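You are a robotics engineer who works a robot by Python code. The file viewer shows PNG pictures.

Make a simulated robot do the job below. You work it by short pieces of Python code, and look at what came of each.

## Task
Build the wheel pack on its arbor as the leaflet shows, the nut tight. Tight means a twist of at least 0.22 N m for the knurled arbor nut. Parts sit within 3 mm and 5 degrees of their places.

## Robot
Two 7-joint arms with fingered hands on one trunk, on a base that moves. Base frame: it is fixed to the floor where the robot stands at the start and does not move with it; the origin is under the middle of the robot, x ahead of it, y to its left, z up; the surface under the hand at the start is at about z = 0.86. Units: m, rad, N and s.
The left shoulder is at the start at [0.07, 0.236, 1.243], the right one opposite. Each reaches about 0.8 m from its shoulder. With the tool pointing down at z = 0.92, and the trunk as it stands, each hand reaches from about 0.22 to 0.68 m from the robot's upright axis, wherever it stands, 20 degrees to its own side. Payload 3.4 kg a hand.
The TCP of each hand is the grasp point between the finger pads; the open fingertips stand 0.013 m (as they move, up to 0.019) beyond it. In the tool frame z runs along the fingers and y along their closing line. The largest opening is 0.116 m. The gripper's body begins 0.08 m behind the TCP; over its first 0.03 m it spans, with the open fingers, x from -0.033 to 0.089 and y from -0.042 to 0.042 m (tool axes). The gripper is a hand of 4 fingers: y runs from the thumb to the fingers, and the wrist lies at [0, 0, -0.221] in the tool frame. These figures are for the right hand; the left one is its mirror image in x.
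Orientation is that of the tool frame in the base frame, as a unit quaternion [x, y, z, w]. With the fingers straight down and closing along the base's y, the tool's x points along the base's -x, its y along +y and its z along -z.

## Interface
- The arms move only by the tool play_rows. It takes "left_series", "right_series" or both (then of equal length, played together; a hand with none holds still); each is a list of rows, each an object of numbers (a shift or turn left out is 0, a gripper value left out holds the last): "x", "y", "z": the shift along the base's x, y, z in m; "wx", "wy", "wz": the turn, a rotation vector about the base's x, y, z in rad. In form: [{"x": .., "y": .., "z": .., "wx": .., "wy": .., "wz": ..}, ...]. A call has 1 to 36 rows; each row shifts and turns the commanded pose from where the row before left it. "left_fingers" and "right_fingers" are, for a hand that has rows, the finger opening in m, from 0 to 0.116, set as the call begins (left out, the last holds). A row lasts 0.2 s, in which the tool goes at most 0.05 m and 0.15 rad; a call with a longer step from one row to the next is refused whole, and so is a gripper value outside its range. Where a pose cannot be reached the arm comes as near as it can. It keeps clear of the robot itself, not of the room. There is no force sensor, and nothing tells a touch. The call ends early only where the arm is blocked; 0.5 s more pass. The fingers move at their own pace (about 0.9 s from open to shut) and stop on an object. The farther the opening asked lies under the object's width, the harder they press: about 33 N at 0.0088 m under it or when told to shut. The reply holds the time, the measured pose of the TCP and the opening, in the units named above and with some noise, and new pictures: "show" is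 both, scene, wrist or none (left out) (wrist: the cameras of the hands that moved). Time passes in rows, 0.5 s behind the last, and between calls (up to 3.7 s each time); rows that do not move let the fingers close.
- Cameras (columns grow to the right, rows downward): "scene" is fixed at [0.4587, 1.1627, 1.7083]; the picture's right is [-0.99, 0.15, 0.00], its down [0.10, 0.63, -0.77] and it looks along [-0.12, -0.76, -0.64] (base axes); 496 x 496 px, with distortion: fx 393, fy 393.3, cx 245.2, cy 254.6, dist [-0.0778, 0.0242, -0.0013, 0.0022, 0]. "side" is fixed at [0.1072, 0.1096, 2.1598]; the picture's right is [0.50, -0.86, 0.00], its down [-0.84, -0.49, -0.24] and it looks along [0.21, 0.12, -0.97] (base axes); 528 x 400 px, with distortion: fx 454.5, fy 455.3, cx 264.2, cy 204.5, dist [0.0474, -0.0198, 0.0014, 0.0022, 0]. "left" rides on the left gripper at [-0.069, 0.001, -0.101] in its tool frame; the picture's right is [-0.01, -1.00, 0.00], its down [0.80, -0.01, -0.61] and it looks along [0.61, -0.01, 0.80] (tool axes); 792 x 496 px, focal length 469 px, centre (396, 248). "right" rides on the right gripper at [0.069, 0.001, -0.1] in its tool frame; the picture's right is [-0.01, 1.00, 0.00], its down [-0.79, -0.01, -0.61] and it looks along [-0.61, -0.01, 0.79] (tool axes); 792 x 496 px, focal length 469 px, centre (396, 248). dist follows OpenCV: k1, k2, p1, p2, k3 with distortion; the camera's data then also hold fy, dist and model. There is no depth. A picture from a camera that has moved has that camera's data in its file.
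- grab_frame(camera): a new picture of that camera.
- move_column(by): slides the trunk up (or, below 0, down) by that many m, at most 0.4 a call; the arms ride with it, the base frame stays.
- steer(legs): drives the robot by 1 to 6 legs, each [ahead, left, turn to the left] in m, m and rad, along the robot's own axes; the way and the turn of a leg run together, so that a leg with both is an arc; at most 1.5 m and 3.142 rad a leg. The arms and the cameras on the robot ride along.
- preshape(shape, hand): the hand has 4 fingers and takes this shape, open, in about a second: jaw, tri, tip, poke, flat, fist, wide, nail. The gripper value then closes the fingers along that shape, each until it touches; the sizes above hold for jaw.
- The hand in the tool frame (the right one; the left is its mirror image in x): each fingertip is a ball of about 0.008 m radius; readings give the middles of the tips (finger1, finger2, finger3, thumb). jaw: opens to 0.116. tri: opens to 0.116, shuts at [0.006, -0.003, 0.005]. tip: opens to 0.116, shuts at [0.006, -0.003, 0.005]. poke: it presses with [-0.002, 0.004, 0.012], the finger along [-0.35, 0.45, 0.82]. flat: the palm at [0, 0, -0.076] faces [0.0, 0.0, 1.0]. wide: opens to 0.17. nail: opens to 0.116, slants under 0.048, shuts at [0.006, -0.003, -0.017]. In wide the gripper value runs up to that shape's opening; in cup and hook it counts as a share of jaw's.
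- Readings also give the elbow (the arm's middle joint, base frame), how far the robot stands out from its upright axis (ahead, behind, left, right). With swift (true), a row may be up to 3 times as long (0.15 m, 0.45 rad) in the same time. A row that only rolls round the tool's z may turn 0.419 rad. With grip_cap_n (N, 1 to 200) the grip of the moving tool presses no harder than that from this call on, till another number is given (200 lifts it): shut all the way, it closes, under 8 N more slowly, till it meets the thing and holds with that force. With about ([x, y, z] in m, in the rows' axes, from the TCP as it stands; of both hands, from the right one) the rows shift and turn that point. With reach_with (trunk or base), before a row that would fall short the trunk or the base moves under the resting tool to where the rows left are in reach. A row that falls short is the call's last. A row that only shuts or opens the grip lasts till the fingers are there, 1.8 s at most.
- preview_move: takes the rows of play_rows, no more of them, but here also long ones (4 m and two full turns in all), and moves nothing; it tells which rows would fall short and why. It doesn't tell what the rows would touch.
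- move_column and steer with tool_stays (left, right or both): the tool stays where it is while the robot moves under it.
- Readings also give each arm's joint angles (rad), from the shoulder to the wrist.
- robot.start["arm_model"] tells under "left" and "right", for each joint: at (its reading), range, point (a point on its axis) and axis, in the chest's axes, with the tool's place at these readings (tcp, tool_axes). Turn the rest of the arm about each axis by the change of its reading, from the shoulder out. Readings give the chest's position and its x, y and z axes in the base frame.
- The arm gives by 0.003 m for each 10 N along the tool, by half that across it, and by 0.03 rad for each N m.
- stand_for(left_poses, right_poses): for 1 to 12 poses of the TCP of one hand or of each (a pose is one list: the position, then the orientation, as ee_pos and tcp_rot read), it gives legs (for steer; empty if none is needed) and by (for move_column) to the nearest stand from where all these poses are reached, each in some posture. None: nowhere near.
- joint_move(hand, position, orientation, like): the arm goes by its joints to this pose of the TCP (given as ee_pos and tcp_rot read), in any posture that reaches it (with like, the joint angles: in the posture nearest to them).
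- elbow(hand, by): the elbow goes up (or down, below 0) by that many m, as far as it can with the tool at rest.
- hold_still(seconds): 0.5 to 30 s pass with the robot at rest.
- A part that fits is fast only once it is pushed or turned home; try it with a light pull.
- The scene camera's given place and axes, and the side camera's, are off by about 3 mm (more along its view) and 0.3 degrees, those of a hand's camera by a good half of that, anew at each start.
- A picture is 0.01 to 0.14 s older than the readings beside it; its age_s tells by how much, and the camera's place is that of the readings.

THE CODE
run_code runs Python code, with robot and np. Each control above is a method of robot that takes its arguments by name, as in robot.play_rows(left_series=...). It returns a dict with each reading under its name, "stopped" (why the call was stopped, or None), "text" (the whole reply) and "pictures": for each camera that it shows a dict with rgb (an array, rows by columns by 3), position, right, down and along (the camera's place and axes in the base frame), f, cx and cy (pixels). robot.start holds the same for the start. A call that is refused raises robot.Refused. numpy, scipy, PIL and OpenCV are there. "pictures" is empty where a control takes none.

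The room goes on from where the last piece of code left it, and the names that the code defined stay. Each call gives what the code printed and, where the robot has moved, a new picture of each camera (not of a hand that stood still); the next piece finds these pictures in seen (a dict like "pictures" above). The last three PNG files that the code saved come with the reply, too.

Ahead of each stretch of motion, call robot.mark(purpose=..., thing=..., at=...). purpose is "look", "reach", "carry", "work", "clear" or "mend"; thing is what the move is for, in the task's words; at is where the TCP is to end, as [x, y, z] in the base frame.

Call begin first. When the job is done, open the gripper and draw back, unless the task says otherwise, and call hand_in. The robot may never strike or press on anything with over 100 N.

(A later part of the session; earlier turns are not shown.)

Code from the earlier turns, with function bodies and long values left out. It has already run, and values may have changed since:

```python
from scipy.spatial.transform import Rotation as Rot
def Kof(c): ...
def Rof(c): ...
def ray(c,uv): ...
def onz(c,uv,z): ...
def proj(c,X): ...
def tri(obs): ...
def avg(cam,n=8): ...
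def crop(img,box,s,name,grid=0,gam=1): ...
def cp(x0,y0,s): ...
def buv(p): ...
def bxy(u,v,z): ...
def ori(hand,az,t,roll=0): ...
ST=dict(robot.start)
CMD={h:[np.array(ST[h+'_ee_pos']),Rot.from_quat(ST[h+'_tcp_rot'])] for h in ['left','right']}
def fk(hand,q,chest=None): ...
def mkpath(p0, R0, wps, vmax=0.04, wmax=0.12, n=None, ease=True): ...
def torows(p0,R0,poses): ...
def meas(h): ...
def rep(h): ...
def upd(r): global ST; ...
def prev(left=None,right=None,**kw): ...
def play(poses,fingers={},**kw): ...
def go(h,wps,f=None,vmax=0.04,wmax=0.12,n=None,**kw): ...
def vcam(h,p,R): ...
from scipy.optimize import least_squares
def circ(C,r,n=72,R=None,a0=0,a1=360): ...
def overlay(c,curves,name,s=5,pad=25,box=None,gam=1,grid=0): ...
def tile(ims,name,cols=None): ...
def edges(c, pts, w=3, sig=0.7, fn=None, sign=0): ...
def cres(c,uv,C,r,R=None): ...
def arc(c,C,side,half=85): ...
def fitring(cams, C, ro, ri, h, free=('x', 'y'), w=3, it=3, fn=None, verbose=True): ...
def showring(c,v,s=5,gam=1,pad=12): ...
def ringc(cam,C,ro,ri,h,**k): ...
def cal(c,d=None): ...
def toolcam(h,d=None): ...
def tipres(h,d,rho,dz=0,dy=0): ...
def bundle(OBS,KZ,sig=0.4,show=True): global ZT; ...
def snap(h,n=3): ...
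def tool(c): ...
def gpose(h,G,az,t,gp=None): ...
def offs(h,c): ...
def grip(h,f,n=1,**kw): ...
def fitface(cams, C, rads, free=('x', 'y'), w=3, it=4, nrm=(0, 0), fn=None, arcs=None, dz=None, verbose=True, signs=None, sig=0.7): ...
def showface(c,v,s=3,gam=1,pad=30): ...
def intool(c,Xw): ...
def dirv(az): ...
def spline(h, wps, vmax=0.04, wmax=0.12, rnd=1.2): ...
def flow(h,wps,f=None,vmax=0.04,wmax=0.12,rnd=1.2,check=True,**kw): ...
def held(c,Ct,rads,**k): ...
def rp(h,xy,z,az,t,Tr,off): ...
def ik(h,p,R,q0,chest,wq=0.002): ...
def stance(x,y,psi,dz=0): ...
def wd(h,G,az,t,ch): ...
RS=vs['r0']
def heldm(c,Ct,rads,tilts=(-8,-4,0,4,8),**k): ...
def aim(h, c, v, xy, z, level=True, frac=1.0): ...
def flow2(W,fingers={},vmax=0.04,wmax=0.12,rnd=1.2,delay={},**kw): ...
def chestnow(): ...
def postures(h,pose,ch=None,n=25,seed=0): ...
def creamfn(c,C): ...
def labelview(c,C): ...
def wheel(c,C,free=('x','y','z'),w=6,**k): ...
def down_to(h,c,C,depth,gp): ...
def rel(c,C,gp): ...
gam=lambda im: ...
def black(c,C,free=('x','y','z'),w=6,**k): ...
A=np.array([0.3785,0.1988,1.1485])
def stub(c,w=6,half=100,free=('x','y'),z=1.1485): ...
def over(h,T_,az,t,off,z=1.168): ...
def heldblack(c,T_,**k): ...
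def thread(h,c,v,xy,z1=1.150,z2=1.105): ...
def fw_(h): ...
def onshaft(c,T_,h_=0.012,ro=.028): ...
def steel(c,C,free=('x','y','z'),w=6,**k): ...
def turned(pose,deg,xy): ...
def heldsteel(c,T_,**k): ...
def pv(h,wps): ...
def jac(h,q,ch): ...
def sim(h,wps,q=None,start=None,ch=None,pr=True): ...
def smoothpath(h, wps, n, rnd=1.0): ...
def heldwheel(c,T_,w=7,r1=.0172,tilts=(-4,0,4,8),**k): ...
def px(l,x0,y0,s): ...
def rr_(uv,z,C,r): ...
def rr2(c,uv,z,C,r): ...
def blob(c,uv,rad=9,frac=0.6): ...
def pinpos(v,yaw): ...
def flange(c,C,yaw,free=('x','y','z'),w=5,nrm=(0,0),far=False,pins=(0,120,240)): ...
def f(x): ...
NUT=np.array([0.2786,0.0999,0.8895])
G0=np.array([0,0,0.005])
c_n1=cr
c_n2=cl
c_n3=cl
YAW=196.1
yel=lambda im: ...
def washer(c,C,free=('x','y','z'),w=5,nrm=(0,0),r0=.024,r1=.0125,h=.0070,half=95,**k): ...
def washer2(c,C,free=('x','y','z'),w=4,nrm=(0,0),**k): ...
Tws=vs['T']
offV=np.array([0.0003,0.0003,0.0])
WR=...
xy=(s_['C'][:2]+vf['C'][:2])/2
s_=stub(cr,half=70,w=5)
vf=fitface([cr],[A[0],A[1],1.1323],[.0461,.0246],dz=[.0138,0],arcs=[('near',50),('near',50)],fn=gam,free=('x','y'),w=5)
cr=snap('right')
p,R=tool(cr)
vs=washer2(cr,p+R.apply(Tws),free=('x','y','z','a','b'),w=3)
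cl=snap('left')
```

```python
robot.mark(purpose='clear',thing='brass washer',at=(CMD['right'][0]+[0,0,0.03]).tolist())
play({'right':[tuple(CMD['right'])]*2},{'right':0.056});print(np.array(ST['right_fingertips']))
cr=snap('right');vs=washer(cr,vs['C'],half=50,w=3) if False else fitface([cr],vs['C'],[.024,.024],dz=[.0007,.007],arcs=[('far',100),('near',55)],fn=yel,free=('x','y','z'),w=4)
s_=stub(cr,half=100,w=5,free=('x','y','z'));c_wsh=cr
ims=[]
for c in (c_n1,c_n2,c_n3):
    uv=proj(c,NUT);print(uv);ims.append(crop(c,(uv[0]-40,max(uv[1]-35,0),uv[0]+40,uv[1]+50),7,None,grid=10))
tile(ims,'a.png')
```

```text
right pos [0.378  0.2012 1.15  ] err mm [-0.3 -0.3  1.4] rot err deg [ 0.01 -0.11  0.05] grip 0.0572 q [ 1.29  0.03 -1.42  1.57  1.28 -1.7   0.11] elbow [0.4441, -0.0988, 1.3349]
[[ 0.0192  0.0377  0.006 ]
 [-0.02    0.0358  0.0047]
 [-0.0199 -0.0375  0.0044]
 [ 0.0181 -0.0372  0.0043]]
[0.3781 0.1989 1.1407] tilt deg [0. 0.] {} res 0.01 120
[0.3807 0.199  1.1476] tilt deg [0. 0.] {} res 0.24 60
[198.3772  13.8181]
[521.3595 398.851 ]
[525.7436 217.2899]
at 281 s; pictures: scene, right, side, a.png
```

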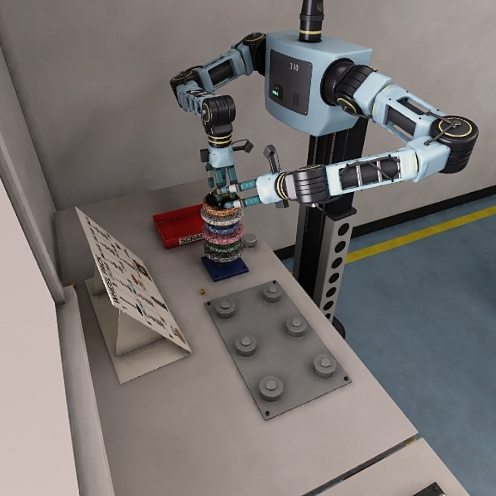

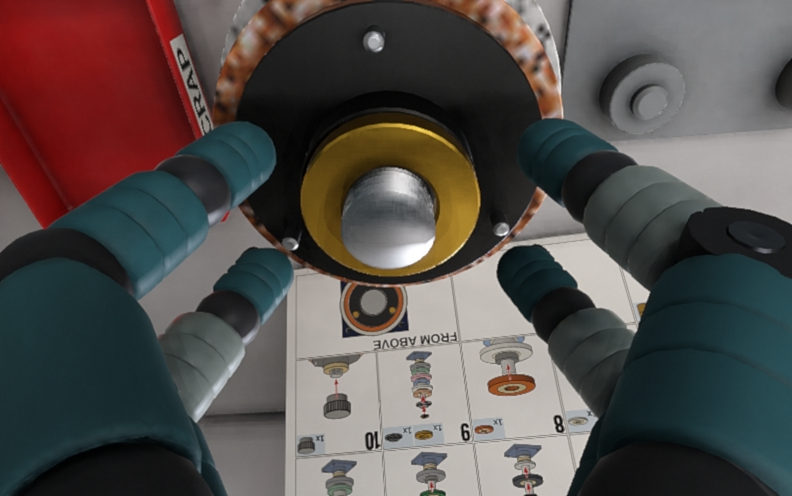

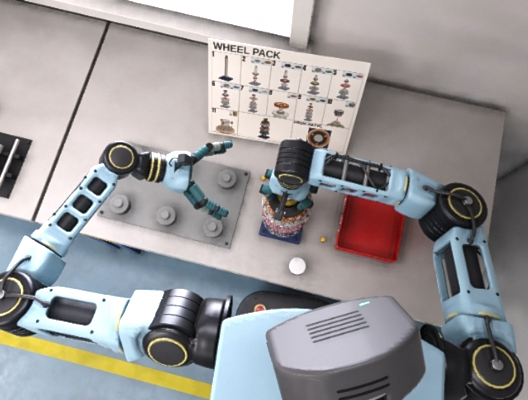

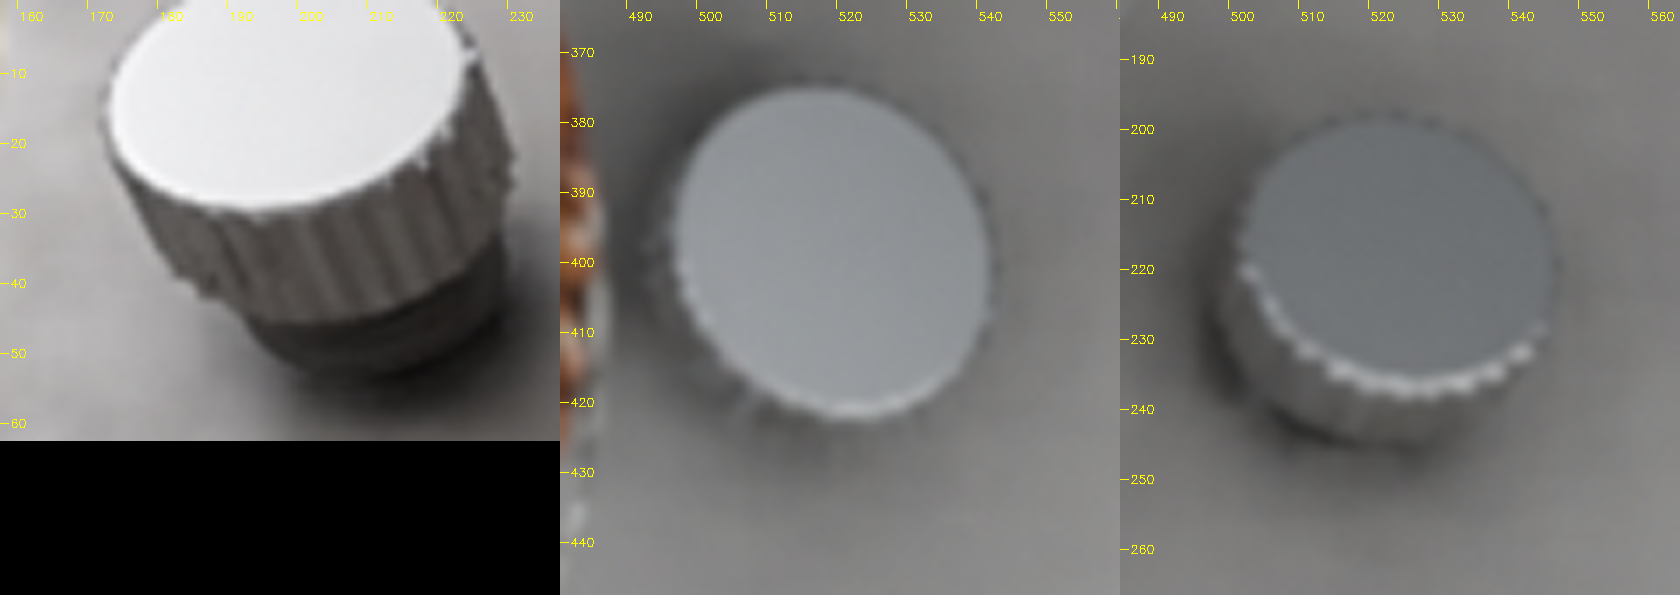

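```python
t1=px([(110,105),(140,170),(250,207),(380,180),(455,105),(462,45),(145,35)],158,0,7)
k1=px([(215,300),(290,322),(400,305),(480,255)],158,0,7);n1=px([(265,348),(350,378),(440,362),(495,320)],158,0,7)
t2=px([(675-560,240),(720-560,120),(810-560,87),(930-560,140),(990-560,270),(940-560,385),(850-560,410),(730-560,360)],481,363,7)
t3=px([(1245-1120,240),(1290-1120,150),(1380-1120,120),(1500-1120,170),(1550-1120,270),(1510-1120,350),(1410-1120,378),(1300-1120,332)],485,182,7)
def f(x):
    C=x[:2];r,z,rk,zk,rn=x[2:]
    return np.r_[rr2(c_n1,t1,z,C,r),rr2(c_n2,t2,z,C,r),rr2(c_n3,t3,z,C,r),rr2(c_n1,k1,zk,C,rk),rr2(c_n1,n1,0.860,C,rn),(rk-r-0.0015)*3]
s=least_squares(f,[.279,.1,.023,.89,.024,.872,.018],x_scale=1e-3);print(np.round(s.x,4),np.round(s.fun*1e3,1))
NUT=np.array([s.x[0],s.x[1],s.x[3]])
WR=[gpose('right',[A[0],A[1]-0.003,1.172],194,0,G0),gpose('right',[0.315,0.125,1.165],215,0,G0),gpose('right',[0.283,0.10,1.06],225,0,G0),gpose('right',NUT+[0,0,0.025],225,0,G0)]
WB=[gpose('right',NUT-[0,0,0.009],225,0,G0),gpose('right',[0.283,0.10,1.06],225,0,G0),gpose('right',[0.315,0.13,1.19],280,0,G0),gpose('right',[A[0],A[1],1.19],350,0,G0),gpose('right',[A[0],A[1],1.165],352,0,G0)]
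sim('right',WR+WB);pv('right',WR+WB)
```

```text
[0.2803 0.1007 0.023  0.8914 0.0245 0.8745 0.0193] [ 1.2  0.7  0.   0.2 -0.6 -0.6  1.   0.9  1.4  1.1 -0.1 -0.4 -0.3 -0.7  0.3  0.4 -0.8 -1.2 -1.6 -0.3  0.  -0.3 -0.5  0.1  0.3 -0.  -0.3  0.  -0.2  0.2 -0.1
  0. ]
[0.378 0.196 1.177] [ 1.33  0.03 -1.38  1.58  1.33 -1.75  0.08] err 0.0001 elbow [ 0.45 -0.1   1.35]
[0.315 0.125 1.17 ] [ 1.28  0.19 -1.42  2.01  1.35 -1.77 -0.02] err 0.0001 elbow [ 0.46 -0.14  1.34]
[0.283 0.1   1.065] [ 1.14  0.24 -1.68  2.05  1.1  -1.59 -0.13] err 0.0002 elbow [ 0.45 -0.16  1.29]
[0.28  0.101 0.921] [ 0.94  0.18 -1.89  1.71  0.86 -1.3  -0.23] err 0.0002 elbow [ 0.41 -0.15  1.24]
[0.28  0.101 0.887] [ 0.89  0.15 -1.92  1.59  0.83 -1.22 -0.26] err 0.0001 elbow [ 0.4  -0.15  1.23]
[0.283 0.1   1.065] [ 1.14  0.24 -1.68  2.05  1.1  -1.59 -0.13] err 0.0002 elbow [ 0.45 -0.16  1.29]
[0.315 0.13  1.195] [ 1.42  0.18 -1.44  1.99  1.47 -1.72 -1.13] err 0.0 elbow [ 0.47 -0.13  1.37]
[0.378 0.199 1.195] [ 1.48  0.04 -1.47  1.57  1.48 -1.67 -2.63] err 0.0 elbow [ 0.45 -0.1   1.39]
[0.378 0.199 1.17 ] [ 1.45  0.04 -1.51  1.57  1.45 -1.62 -2.66] err 0.0001 elbow [ 0.45 -0.1   1.38]
right every row is in reach
at 281 s; pictures: scene, side
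```

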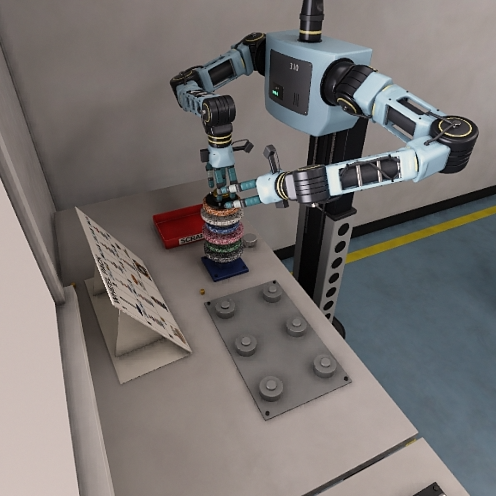

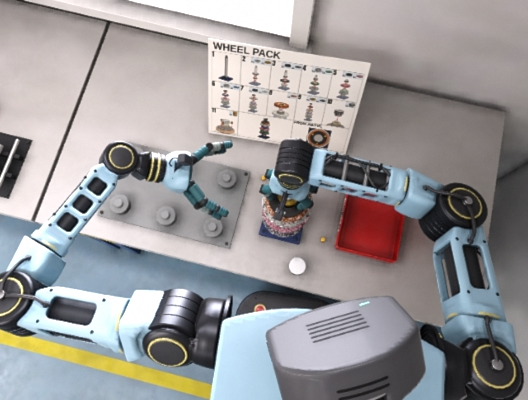

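```python
robot.mark(purpose='reach',thing='knurled arbor nut',at=WB[0][0].tolist())
play({'right':spline('right',WR,0.032,0.11,0.6)})
cr=snap('right');offs('right',cr);c_nut=cr
uv=proj(cr,NUT);crop(cr,(uv[0]-130,uv[1]-130,uv[0]+130,uv[1]+110),5,'a.png',grid=20,gam=0.8)
```

```text
right pos [0.2809 0.1009 0.9233] err mm [0.6 0.2 1.9] rot err deg [-0.32 -0.13 -0.08] grip 0.0568 q [ 0.95  0.17 -1.91  1.72  0.87 -1.29 -0.21] elbow [0.4114, -0.1502, 1.2465]
right true-cmd mm [-0.3  1.   1.5] deg [-0.24 -0.1  -0.11]
at 285 s; pictures: scene, right, side, a.png
```

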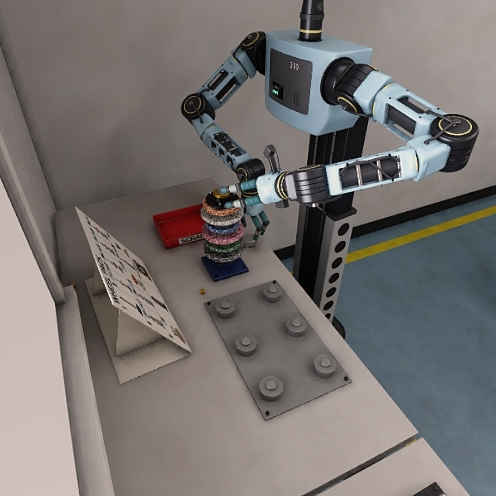

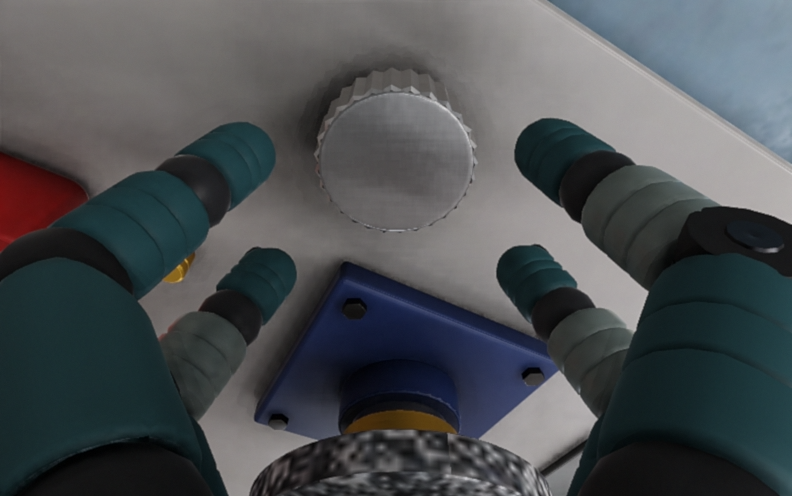

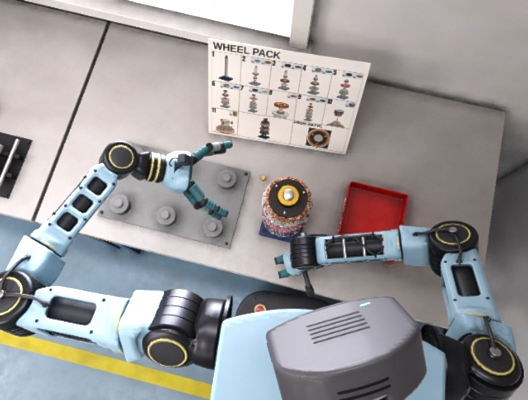

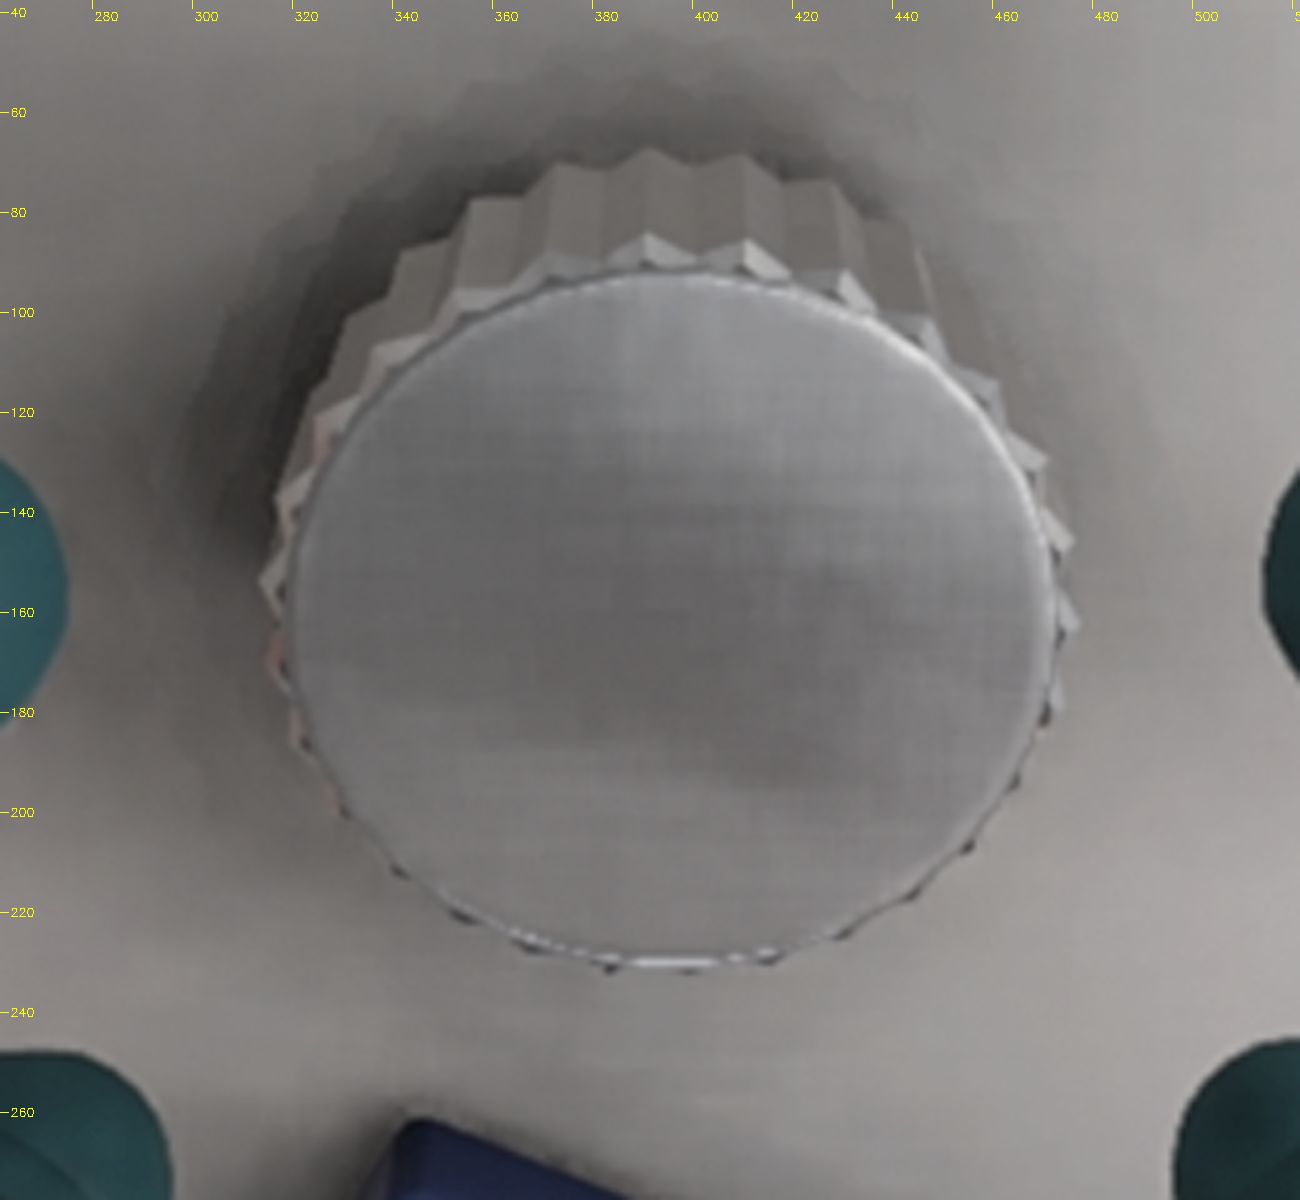

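```python
vn=fitface([cr],NUT,[.0235],free=('x','y','r0'),w=4,sig=0.5);RN=vn['r0']
def nut(c,C,free=('x','y','z'),w=4,nrm=(0,0),half=None):
    arcs=[None] if half is None else [('far',half),('near',half)]
    v=fitface([c],C,[RN]*len(arcs),arcs=arcs,free=free,w=w,nrm=nrm,sig=0.5);v['T']=intool(c,v['C']);print('T',np.round(v['T']*1e3,2));return v
gq=down_to('right',cr,vn['C'],0.0092,G0)
play({'right':mkpath(*CMD['right'],[gq],vmax=0.011)})
cr=snap('right');vn=nut(cr,vn['C'])
gq=down_to('right',cr,vn['C'],0.0092,G0);assert np.linalg.norm(gq[0]-CMD['right'][0])<0.004
play({'right':[gq]*3},{'right':0.024});print(np.array(ST['right_fingertips']))
cr=snap('right');vn=nut(cr,vn['C'],half=35);Tn=vn['T']
robot.mark(purpose='carry',thing='knurled arbor nut',at=[A[0],A[1],1.175])
play({'right':mkpath(*CMD['right'],[(CMD['right'][0]+[0,0,0.03],None)],vmax=0.01)})
cr=snap('right');p,R=tool(cr);vn=nut(cr,p+R.apply(Tn),half=35);print(np.array(ST['right_fingertips']))
tile([showface(cr,vn,4,pad=70)],'a.png')
```

```text
[0.2795 0.101  0.8914] tilt deg [0. 0.] {'r0': 0.0236} res 0.47 60
right pos [0.2805 0.1001 0.8867] err mm [0.7 0.1 1. ] rot err deg [-0.32 -0.13 -0.08] grip 0.0568 q [ 0.89  0.14 -1.94  1.6   0.83 -1.22 -0.24] elbow [0.4051, -0.1474, 1.2321]
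[0.2808 0.1    0.8917] tilt deg [0. 0.] {} res 0.44 60
T [ 0.53  1.28 -4.57]
right pos [0.279  0.1009 0.8858] err mm [ 0.5  0.3 -0.3] rot err deg [-0.32 -0.13 -0.08] grip 0.0339 q [ 0.89  0.14 -1.94  1.59  0.83 -1.22 -0.24] elbow [0.4038, -0.1503, 1.2328]
[[ 0.0188  0.0221  0.0038]
 [-0.019   0.0237  0.0034]
 [-0.0189 -0.0229  0.0038]
 [ 0.0185 -0.0216  0.002 ]]
[0.2809 0.0997 0.8922] tilt deg [0. 0.] {} res 0.71 120
T [-0.9   0.19 -5.85]
right pos [0.2782 0.0997 0.9153] err mm [-0.3 -0.9 -0.8] rot err deg [-0.06 -0.15 -0.08] grip 0.0337 q [ 0.95  0.16 -1.93  1.7   0.87 -1.28 -0.2 ] elbow [0.4162, -0.1505, 1.2462]
[0.2786 0.101  0.9226] tilt deg [0. 0.] {} res 0.26 120
T [-0.66 -0.1  -6.5 ]
[[ 0.0188  0.0214  0.0042]
 [-0.019   0.0237  0.0034]
 [-0.0189 -0.0229  0.0038]
 [ 0.0185 -0.0216  0.002 ]]
at 289 s; pictures: scene, right, side, a.png
```

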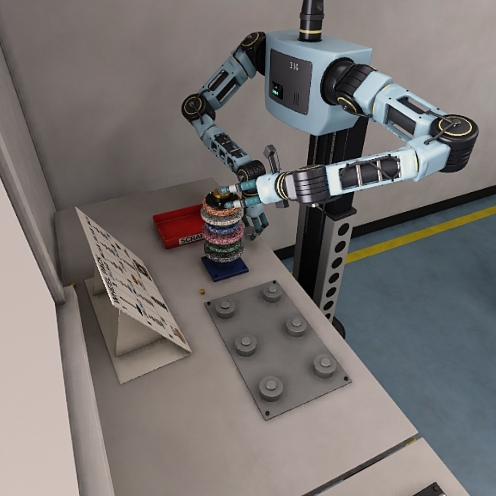

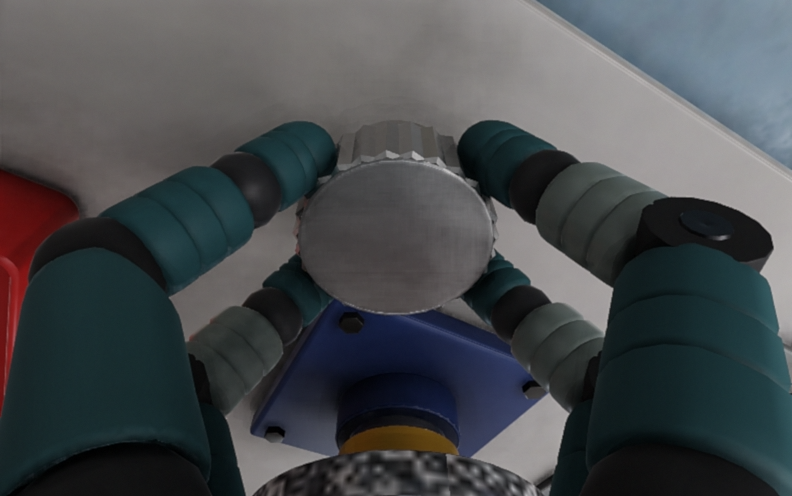

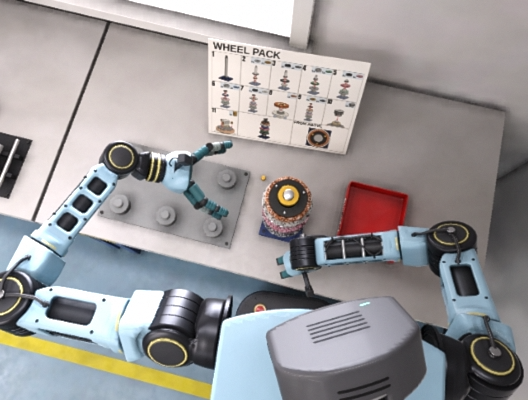

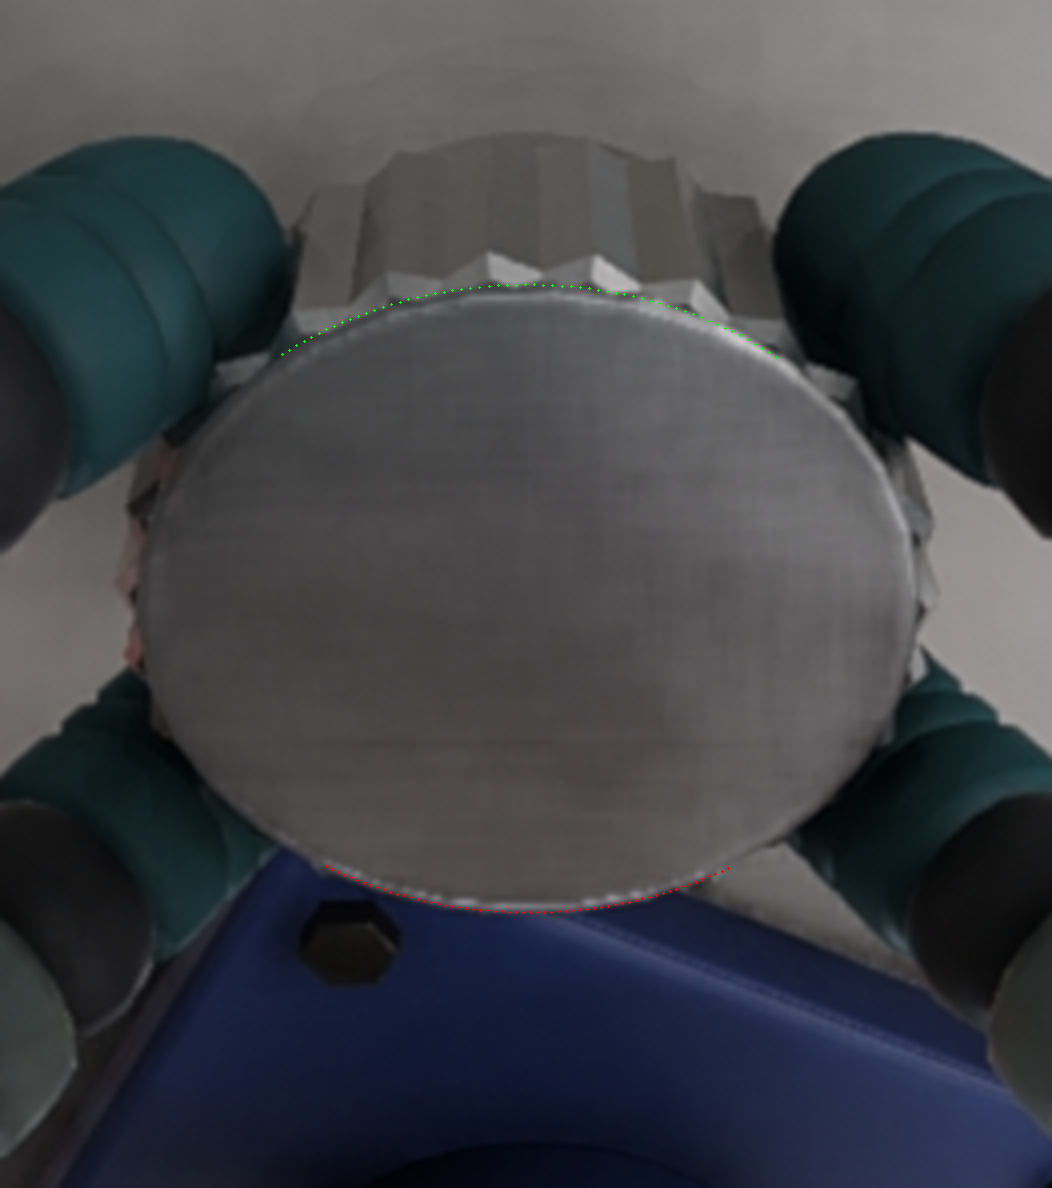

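```python
Tn=np.array([-0.0006,0.0,-0.0062]);offV=np.array([0.0003,-0.0003,0.0005])
WR=[rp('right',xy_,z,az,0,Tn,offV) for xy_,z,az in [((0.281,0.10),1.08,228),((0.30,0.115),1.19,265),((0.36,0.178),1.20,335),(A,1.197,358),(A,1.187,360)]]
sim('right',WR)
if pv('right',WR+[rp('right',A,1.17,360,0,Tn,offV)]):
    play({'right':spline('right',WR,0.035,0.13,0.8)})
    cr=snap('right');offs('right',cr);p,R=tool(cr);vn=nut(cr,p+R.apply(Tn),half=35);print(np.array(ST['right_fingertips']))
    vf=fitface([cr],[A[0],A[1],1.1323],[.0461,.0246,.024],dz=[.0138,0,-.0077],arcs=[('near',70),('near',50),('near',50)],fn=gam,free=('x','y'),w=4)
    cl=snap('left')
    tile([overlay(cr,vn['curves'](cr)+vf['curves'](cr)+[circ(A,RS)],None,4,pad=30,gam=.6)],'a.png')
    crop(cl,(300,0,520,200),4,'b.png',gam=.7)
```

```text
[0.28  0.1   1.073] [ 1.18  0.23 -1.69  2.06  1.14 -1.57 -0.16] err 0.0002 elbow [ 0.45 -0.15  1.31]
[0.3   0.115 1.183] [ 1.4   0.2  -1.48  2.07  1.45 -1.7  -0.81] err 0.0001 elbow [ 0.47 -0.14  1.37]
[0.36  0.178 1.193] [ 1.48  0.09 -1.48  1.7   1.49 -1.66 -2.28] err 0.0 elbow [ 0.46 -0.11  1.39]
[0.379 0.199 1.19 ] [ 1.49  0.04 -1.5   1.56  1.49 -1.64 -2.77] err 0.0 elbow [ 0.45 -0.1   1.39]
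[0.379 0.199 1.18 ] [ 1.48  0.04 -1.51  1.56  1.48 -1.62 -2.8 ] err 0.0 elbow [ 0.45 -0.1   1.39]
right every row is in reach
right pos [0.3784 0.1986 1.1797] err mm [-0.4 -0.5 -0.6] rot err deg [0.   0.11 0.  ] grip 0.0332 q [ 1.48  0.05 -1.51  1.59  1.48 -1.63 -2.79] elbow [0.4558, -0.099, 1.388]
right true-cmd mm [-0.   0.9 -0.2] deg [ 0.1  -0.05 -0.08]
[0.3771 0.2007 1.1852] tilt deg [0. 0.] {} res 0.23 120
T [-1.71 -0.73 -5.04]
[[ 0.0188  0.0214  0.0042]
 [-0.0195  0.0224  0.0045]
 [-0.0189 -0.0229  0.0038]
 [ 0.0185 -0.0216  0.002 ]]
[0.3786 0.2008 1.1323] tilt deg [0. 0.] {} res 0.43 178
at 296 s; pictures: scene, right, side, a.png, b.png
```

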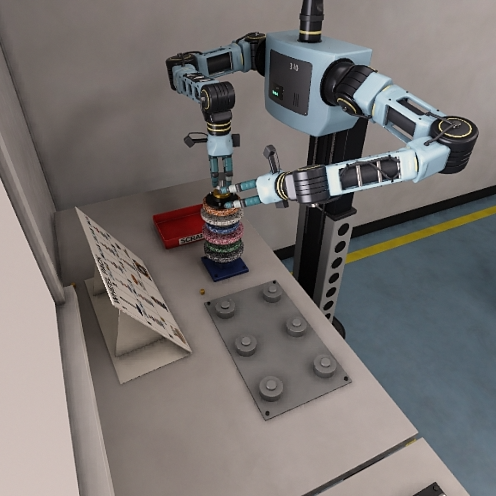

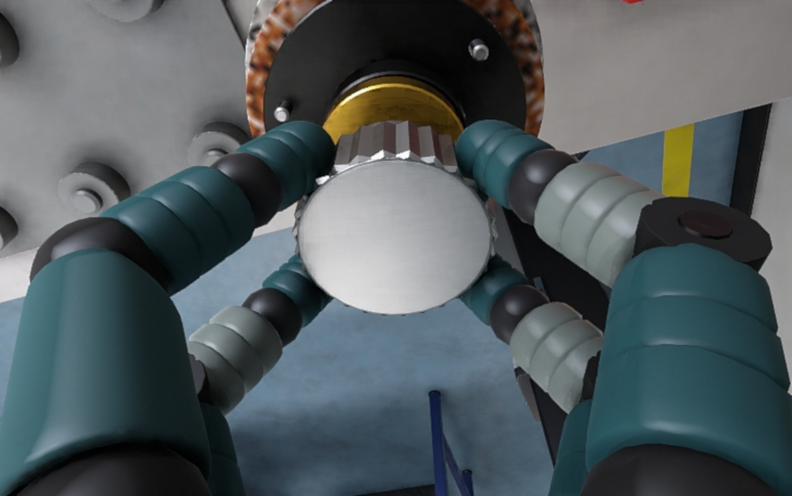

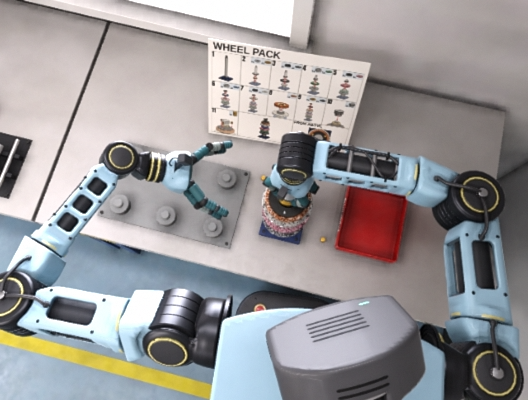

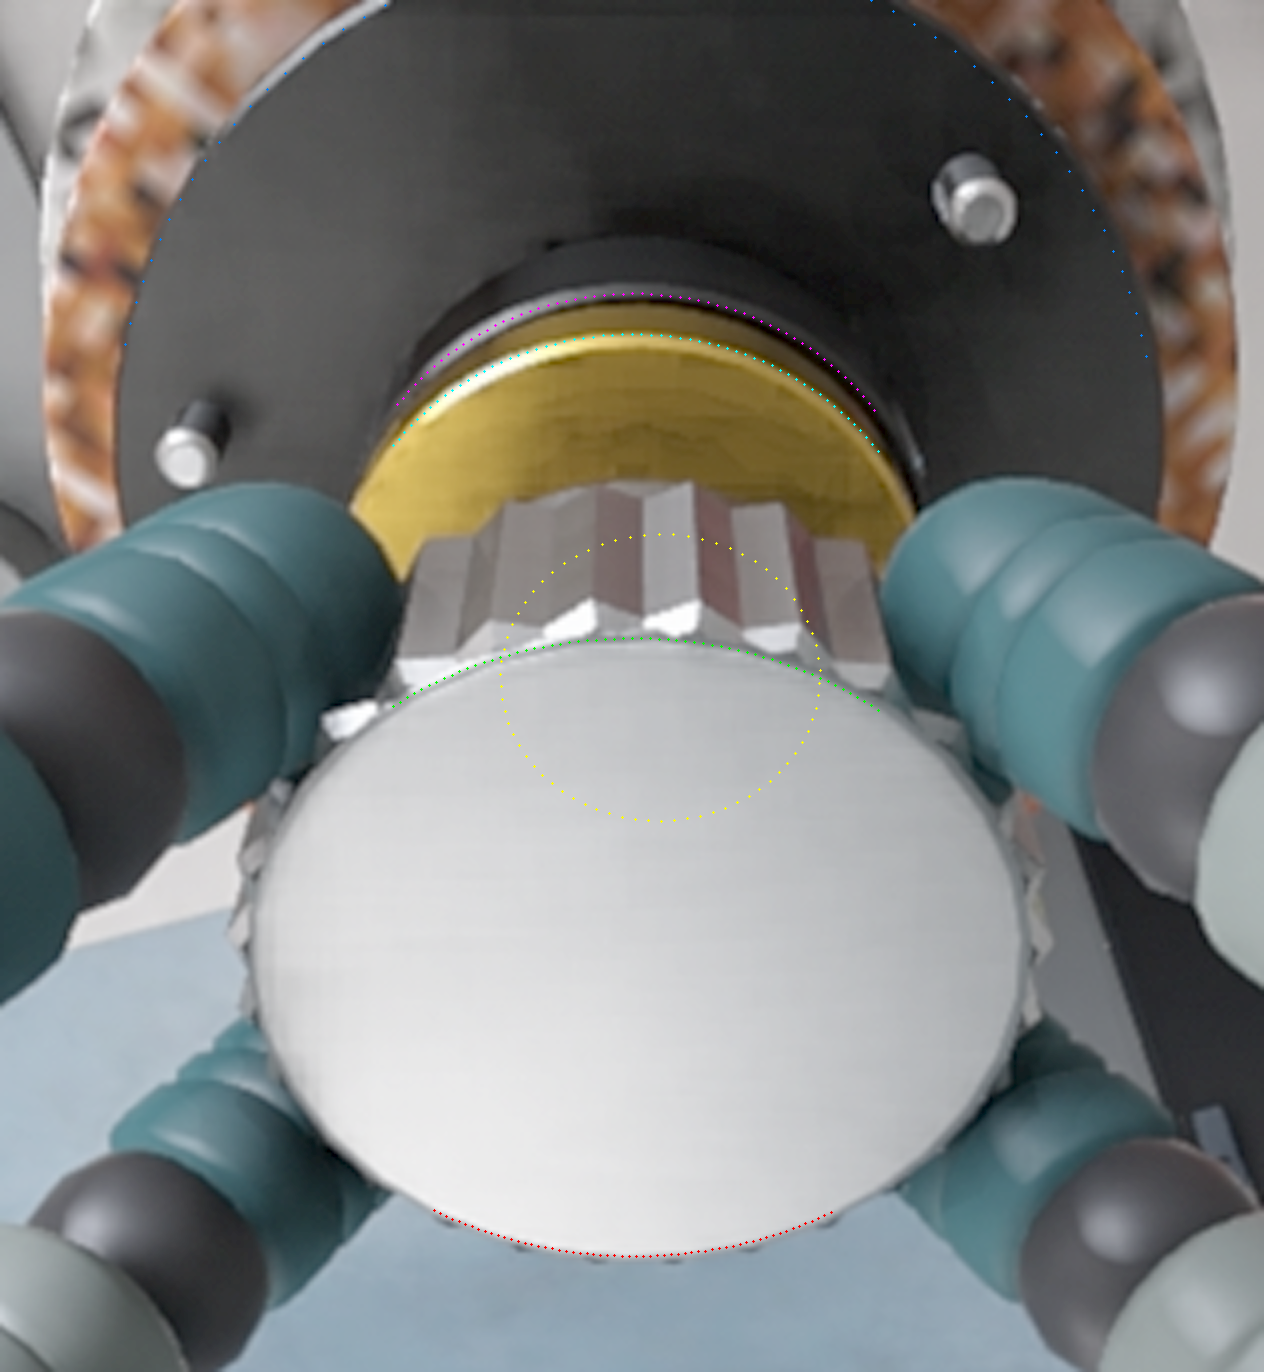

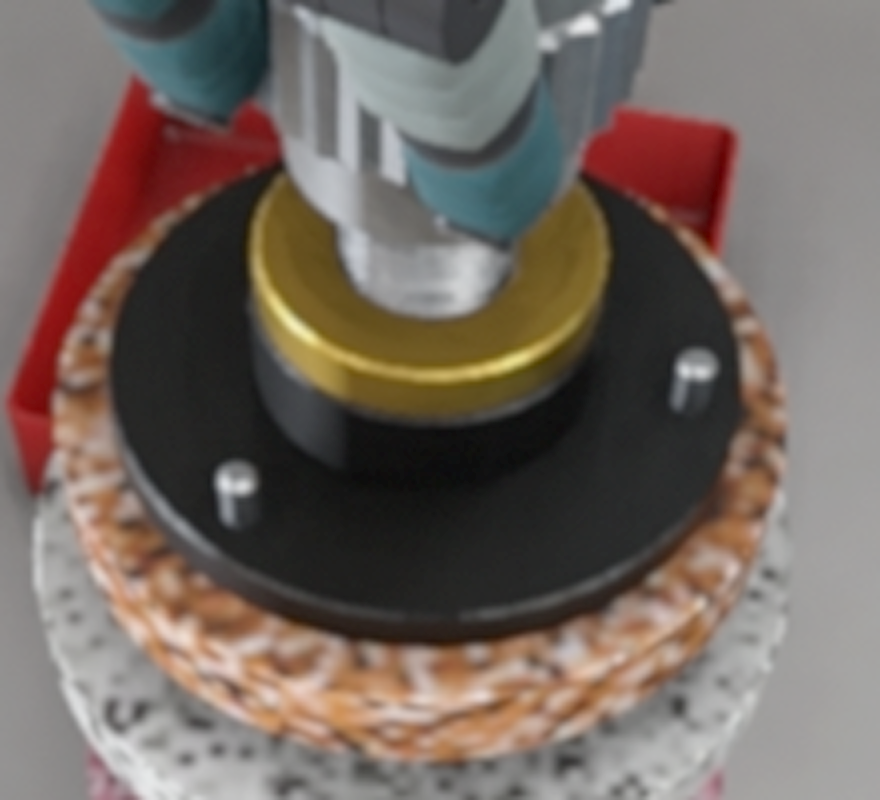

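```python
def bypins(c,yaw=None,uvs=None,z=1.1258,ks=(0,120,240),rad=10):
    yaw=yaw or YAW;P=[];K=[]
    for k in ks:
        P_=np.r_[A[:2]+0.0388*dirv(yaw+k)[:2],z];uv=proj(c,P_)
        if not(5<uv[0]<787 and 5<uv[1]<491):continue
        b=blob(c,uv,rad,0.45);P.append(onz(c,b[0],z)[:2]);K.append(k)
    P=np.array(P);K=np.array(K)
    if len(P)<2: return P,K
    s=least_squares(lambda x:(np.array([x[:2]+0.0388*dirv(x[2]+k)[:2] for k in K])-P).ravel(),[A[0],A[1],yaw],x_scale=[1e-3,1e-3,1])
    print('flange centre',np.round(s.x[:2],4),'yaw %.1f'%s.x[2],'res mm',np.round(s.fun*1e3,1));return s.x
bypins(cr,ks=(120,240));bypins(cl,ks=(0,240),rad=6);bypins(c_wsh)
for sg in (0.5,0.8):
    v=fitface([cr],vn['C'],[RN],free=('x','y','z'),w=3,sig=sg);print(intool(cr,v['C'])*1e3)
    v=fitface([cr],vn['C'],[RN],free=('x','y','z','a','b'),w=3,sig=sg);print(intool(cr,v['C'])*1e3)
v1=fitface([cr],[A[0],A[1],1.1323],[.0463],dz=[.0138],arcs=[('near',100)],fn=gam,free=('x','y'),w=5)
v2=fitface([cr],[A[0],A[1],1.1407],[.024],dz=[.007],arcs=[('near',55)],fn=yel,free=('x','y'),w=4)
v3=fitface([cl],[A[0],A[1],1.1407],[.024,.024],dz=[.007,.0007],arcs=[('near',70),('far',120)],fn=yel,free=('x','y','z'),w=4)
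pn=np.array([0.3785,0.2,1.1865])
overlay(cl,[circ(pn+[0,0,-.0315],.0193,arc=None) if False else circ(pn+[0,0,-.0315],.0193),circ(pn+[0,0,-.017],.0253),circ(pn,.0236)]+v3['curves'](cl),'a.png',7,box=(340,0,480,120),gam=.8,grid=10);
```

```text
flange centre [0.38   0.2008] yaw 197.7 res mm [-0.  0.  0. -0.]
flange centre [0.3814 0.2008] yaw 196.2 res mm [ 0.  0. -0. -0.]
flange centre [0.3787 0.1994] yaw 196.7 res mm [ 0.7  0.4 -0.2 -0.4 -0.6  0. ]
[0.377  0.2006 1.1851] tilt deg [0. 0.] {} res 0.25 60
[-1.7805 -0.5998 -5.0005]
[0.3772 0.2007 1.1853] tilt deg [-0.4  0. ] {} res 0.25 60
[-1.595  -0.6955 -5.164 ]
[0.3771 0.2006 1.1852] tilt deg [0. 0.] {} res 0.26 60
[-1.6834 -0.6109 -5.0892]
[0.3772 0.2006 1.1854] tilt deg [-0.4  0. ] {} res 0.26 60
[-1.5559 -0.6764 -5.2132]
[0.3789 0.2002 1.1323] tilt deg [0. 0.] {} res 0.53 60
[0.3788 0.2009 1.1407] tilt deg [0. 0.] {} res 0.2 60
[0.3806 0.2014 1.1421] tilt deg [0. 0.] {} res 0.19 119
at 296 s; pictures: a.png
```

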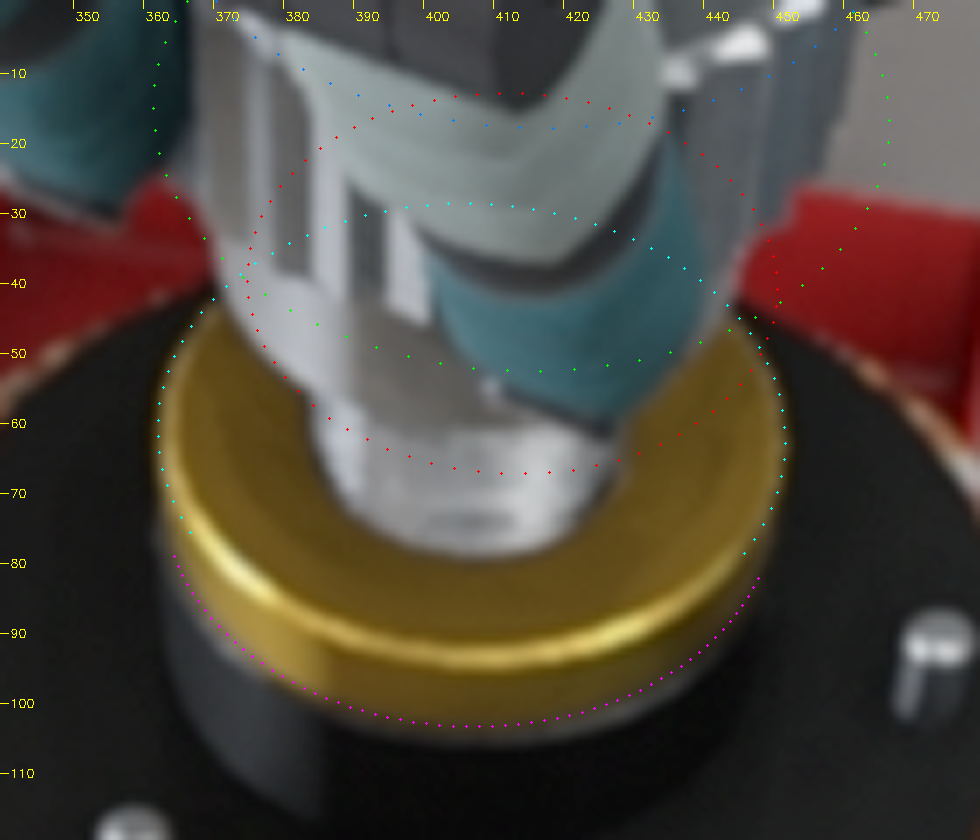

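```python
def nutstate(pr=True):
    global cr,vn
    cr=snap('right');p,R=tool(cr);vn=fitface([cr],p+R.apply(Tn),[RN],free=('x','y','z'),w=6,sig=0.7,verbose=False);vn['T']=intool(cr,vn['C'])
    vw_=fitface([cr],[A[0],A[1]+0.0005,1.1323],[.0463],dz=[.0138],arcs=[('near',90)],fn=gam,free=('x','y'),w=5,verbose=False)
    print('nut top',vn['C'],'T',np.round(vn['T']*1e3,2),'res %.2f'%vn['res'],'| flange',vw_['C'][:2],'tool',p,'cmd',CMD['right'][0]);return vn
nutstate()
play({'right':mkpath(*CMD['right'],[(CMD['right'][0]+[0,0,-0.010],None)],vmax=0.004)})
nutstate();print(np.array(ST['right_fingertips']))
cl=snap('left');crop(cl,(340,0,480,120),7,'a.png',gam=.8,grid=10);
```

```text
nut top [0.3771 0.2006 1.1852] T [-1.7  -0.61 -5.07] res 0.25 | flange [0.379  0.2002] tool [0.3788 0.2    1.1801] cmd [0.3788 0.1991 1.1803]
right pos [0.3796 0.1988 1.1729] err mm [ 0.8 -0.3  2.6] rot err deg [ 0.    0.11 -0.11] grip 0.0335 q [ 1.47  0.05 -1.52  1.59  1.47 -1.61 -2.79] elbow [0.4543, -0.0995, 1.3821]
nut top [0.3783 0.1994 1.1795] T [-1.47 -0.88 -5.62] res 0.24 | flange [0.3797 0.1989] tool [0.3798 0.1986 1.1739] cmd [0.3788 0.1991 1.1703]
[[ 0.0188  0.0214  0.0042]
 [-0.0187  0.0218  0.0027]
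 [-0.0189 -0.0229  0.0038]
 [ 0.0185 -0.0216  0.002 ]]
at 297 s; pictures: scene, right, side, a.png
```

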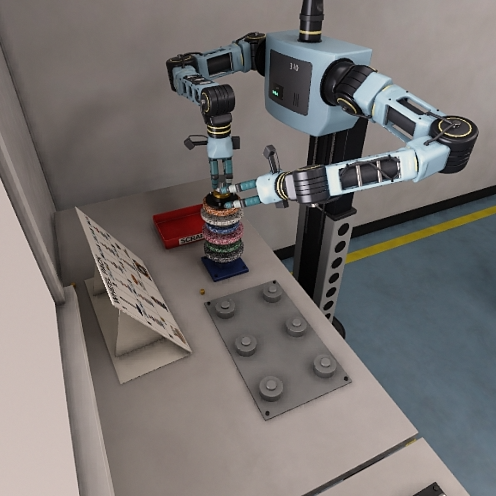

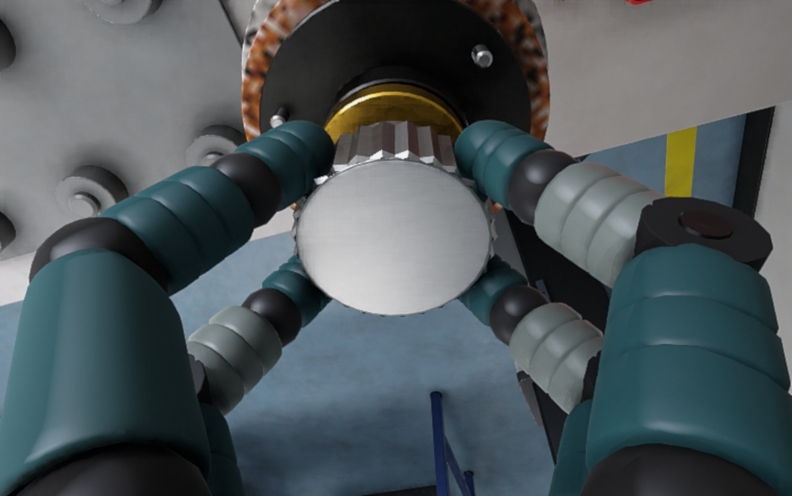

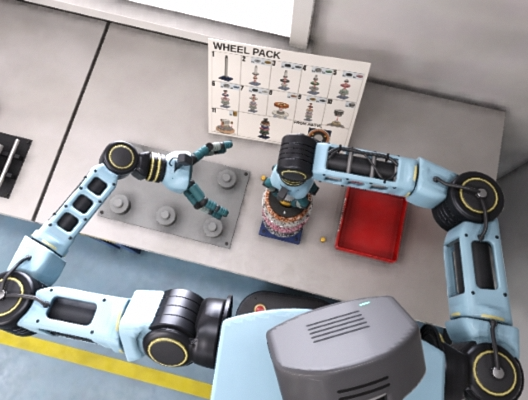

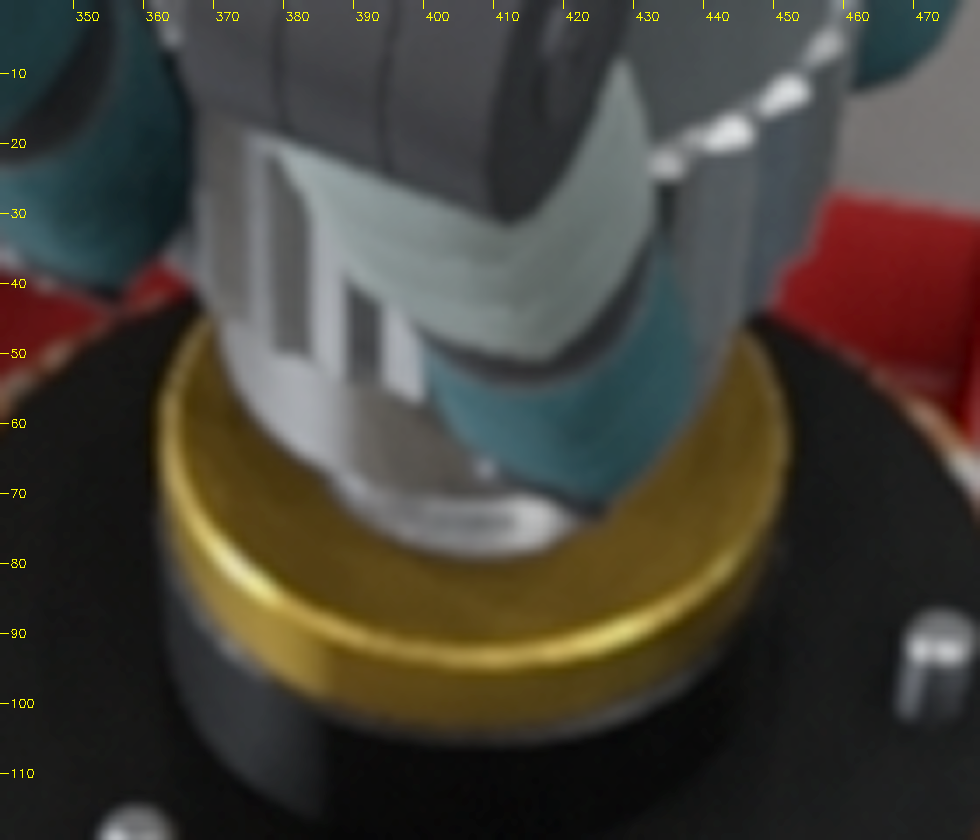

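```python
def roll(h,ang,wmax=0.40,f=None,pre=0,post=0,**kw):
    # pure roll, positive = clockwise from above
    n=int(np.ceil(abs(ang)/wmax+1.2));w=np.ones(n)
    if n>=4:w[0]=.45;w[-1]=.35
    s=np.cumsum(w)/w.sum()*ang;p,R=CMD[h]
    ps=[(p,R)]*pre+[(p,R*Rot.from_rotvec([0,0,a])) for a in s];ps+=[ps[-1]]*post
    return play({h:ps},{h:f},**kw)
robot.mark(purpose='work',thing='knurled arbor nut',at=CMD['right'][0].tolist())
roll('right',5.65,0.28)
nutstate();print(np.array(ST['right_fingertips']))
cl=snap('left');crop(cl,(340,0,480,120),7,'a.png',gam=.8,grid=10);
```

```text
right pos [0.3801 0.1992 1.1707] err mm [1.3 0.1 0.4] rot err deg [0.29 0.22 0.08] grip 0.0333 q [ 1.22  0.02 -1.3   1.59  1.21 -1.82  2.8 ] elbow [0.4392, -0.0983, 1.3243]
nut top [0.3783 0.1991 1.1791] T [-0.38 -0.57 -7.1 ] res 0.27 | flange [0.3787 0.1999] tool [0.3789 0.1989 1.172 ] cmd [0.3788 0.1991 1.1703]
[[ 0.0188  0.0214  0.0042]
 [-0.0187  0.0218  0.0027]
 [-0.0182 -0.0232  0.003 ]
 [ 0.0185 -0.0216  0.002 ]]
at 302 s; pictures: scene, right, side, a.png
```

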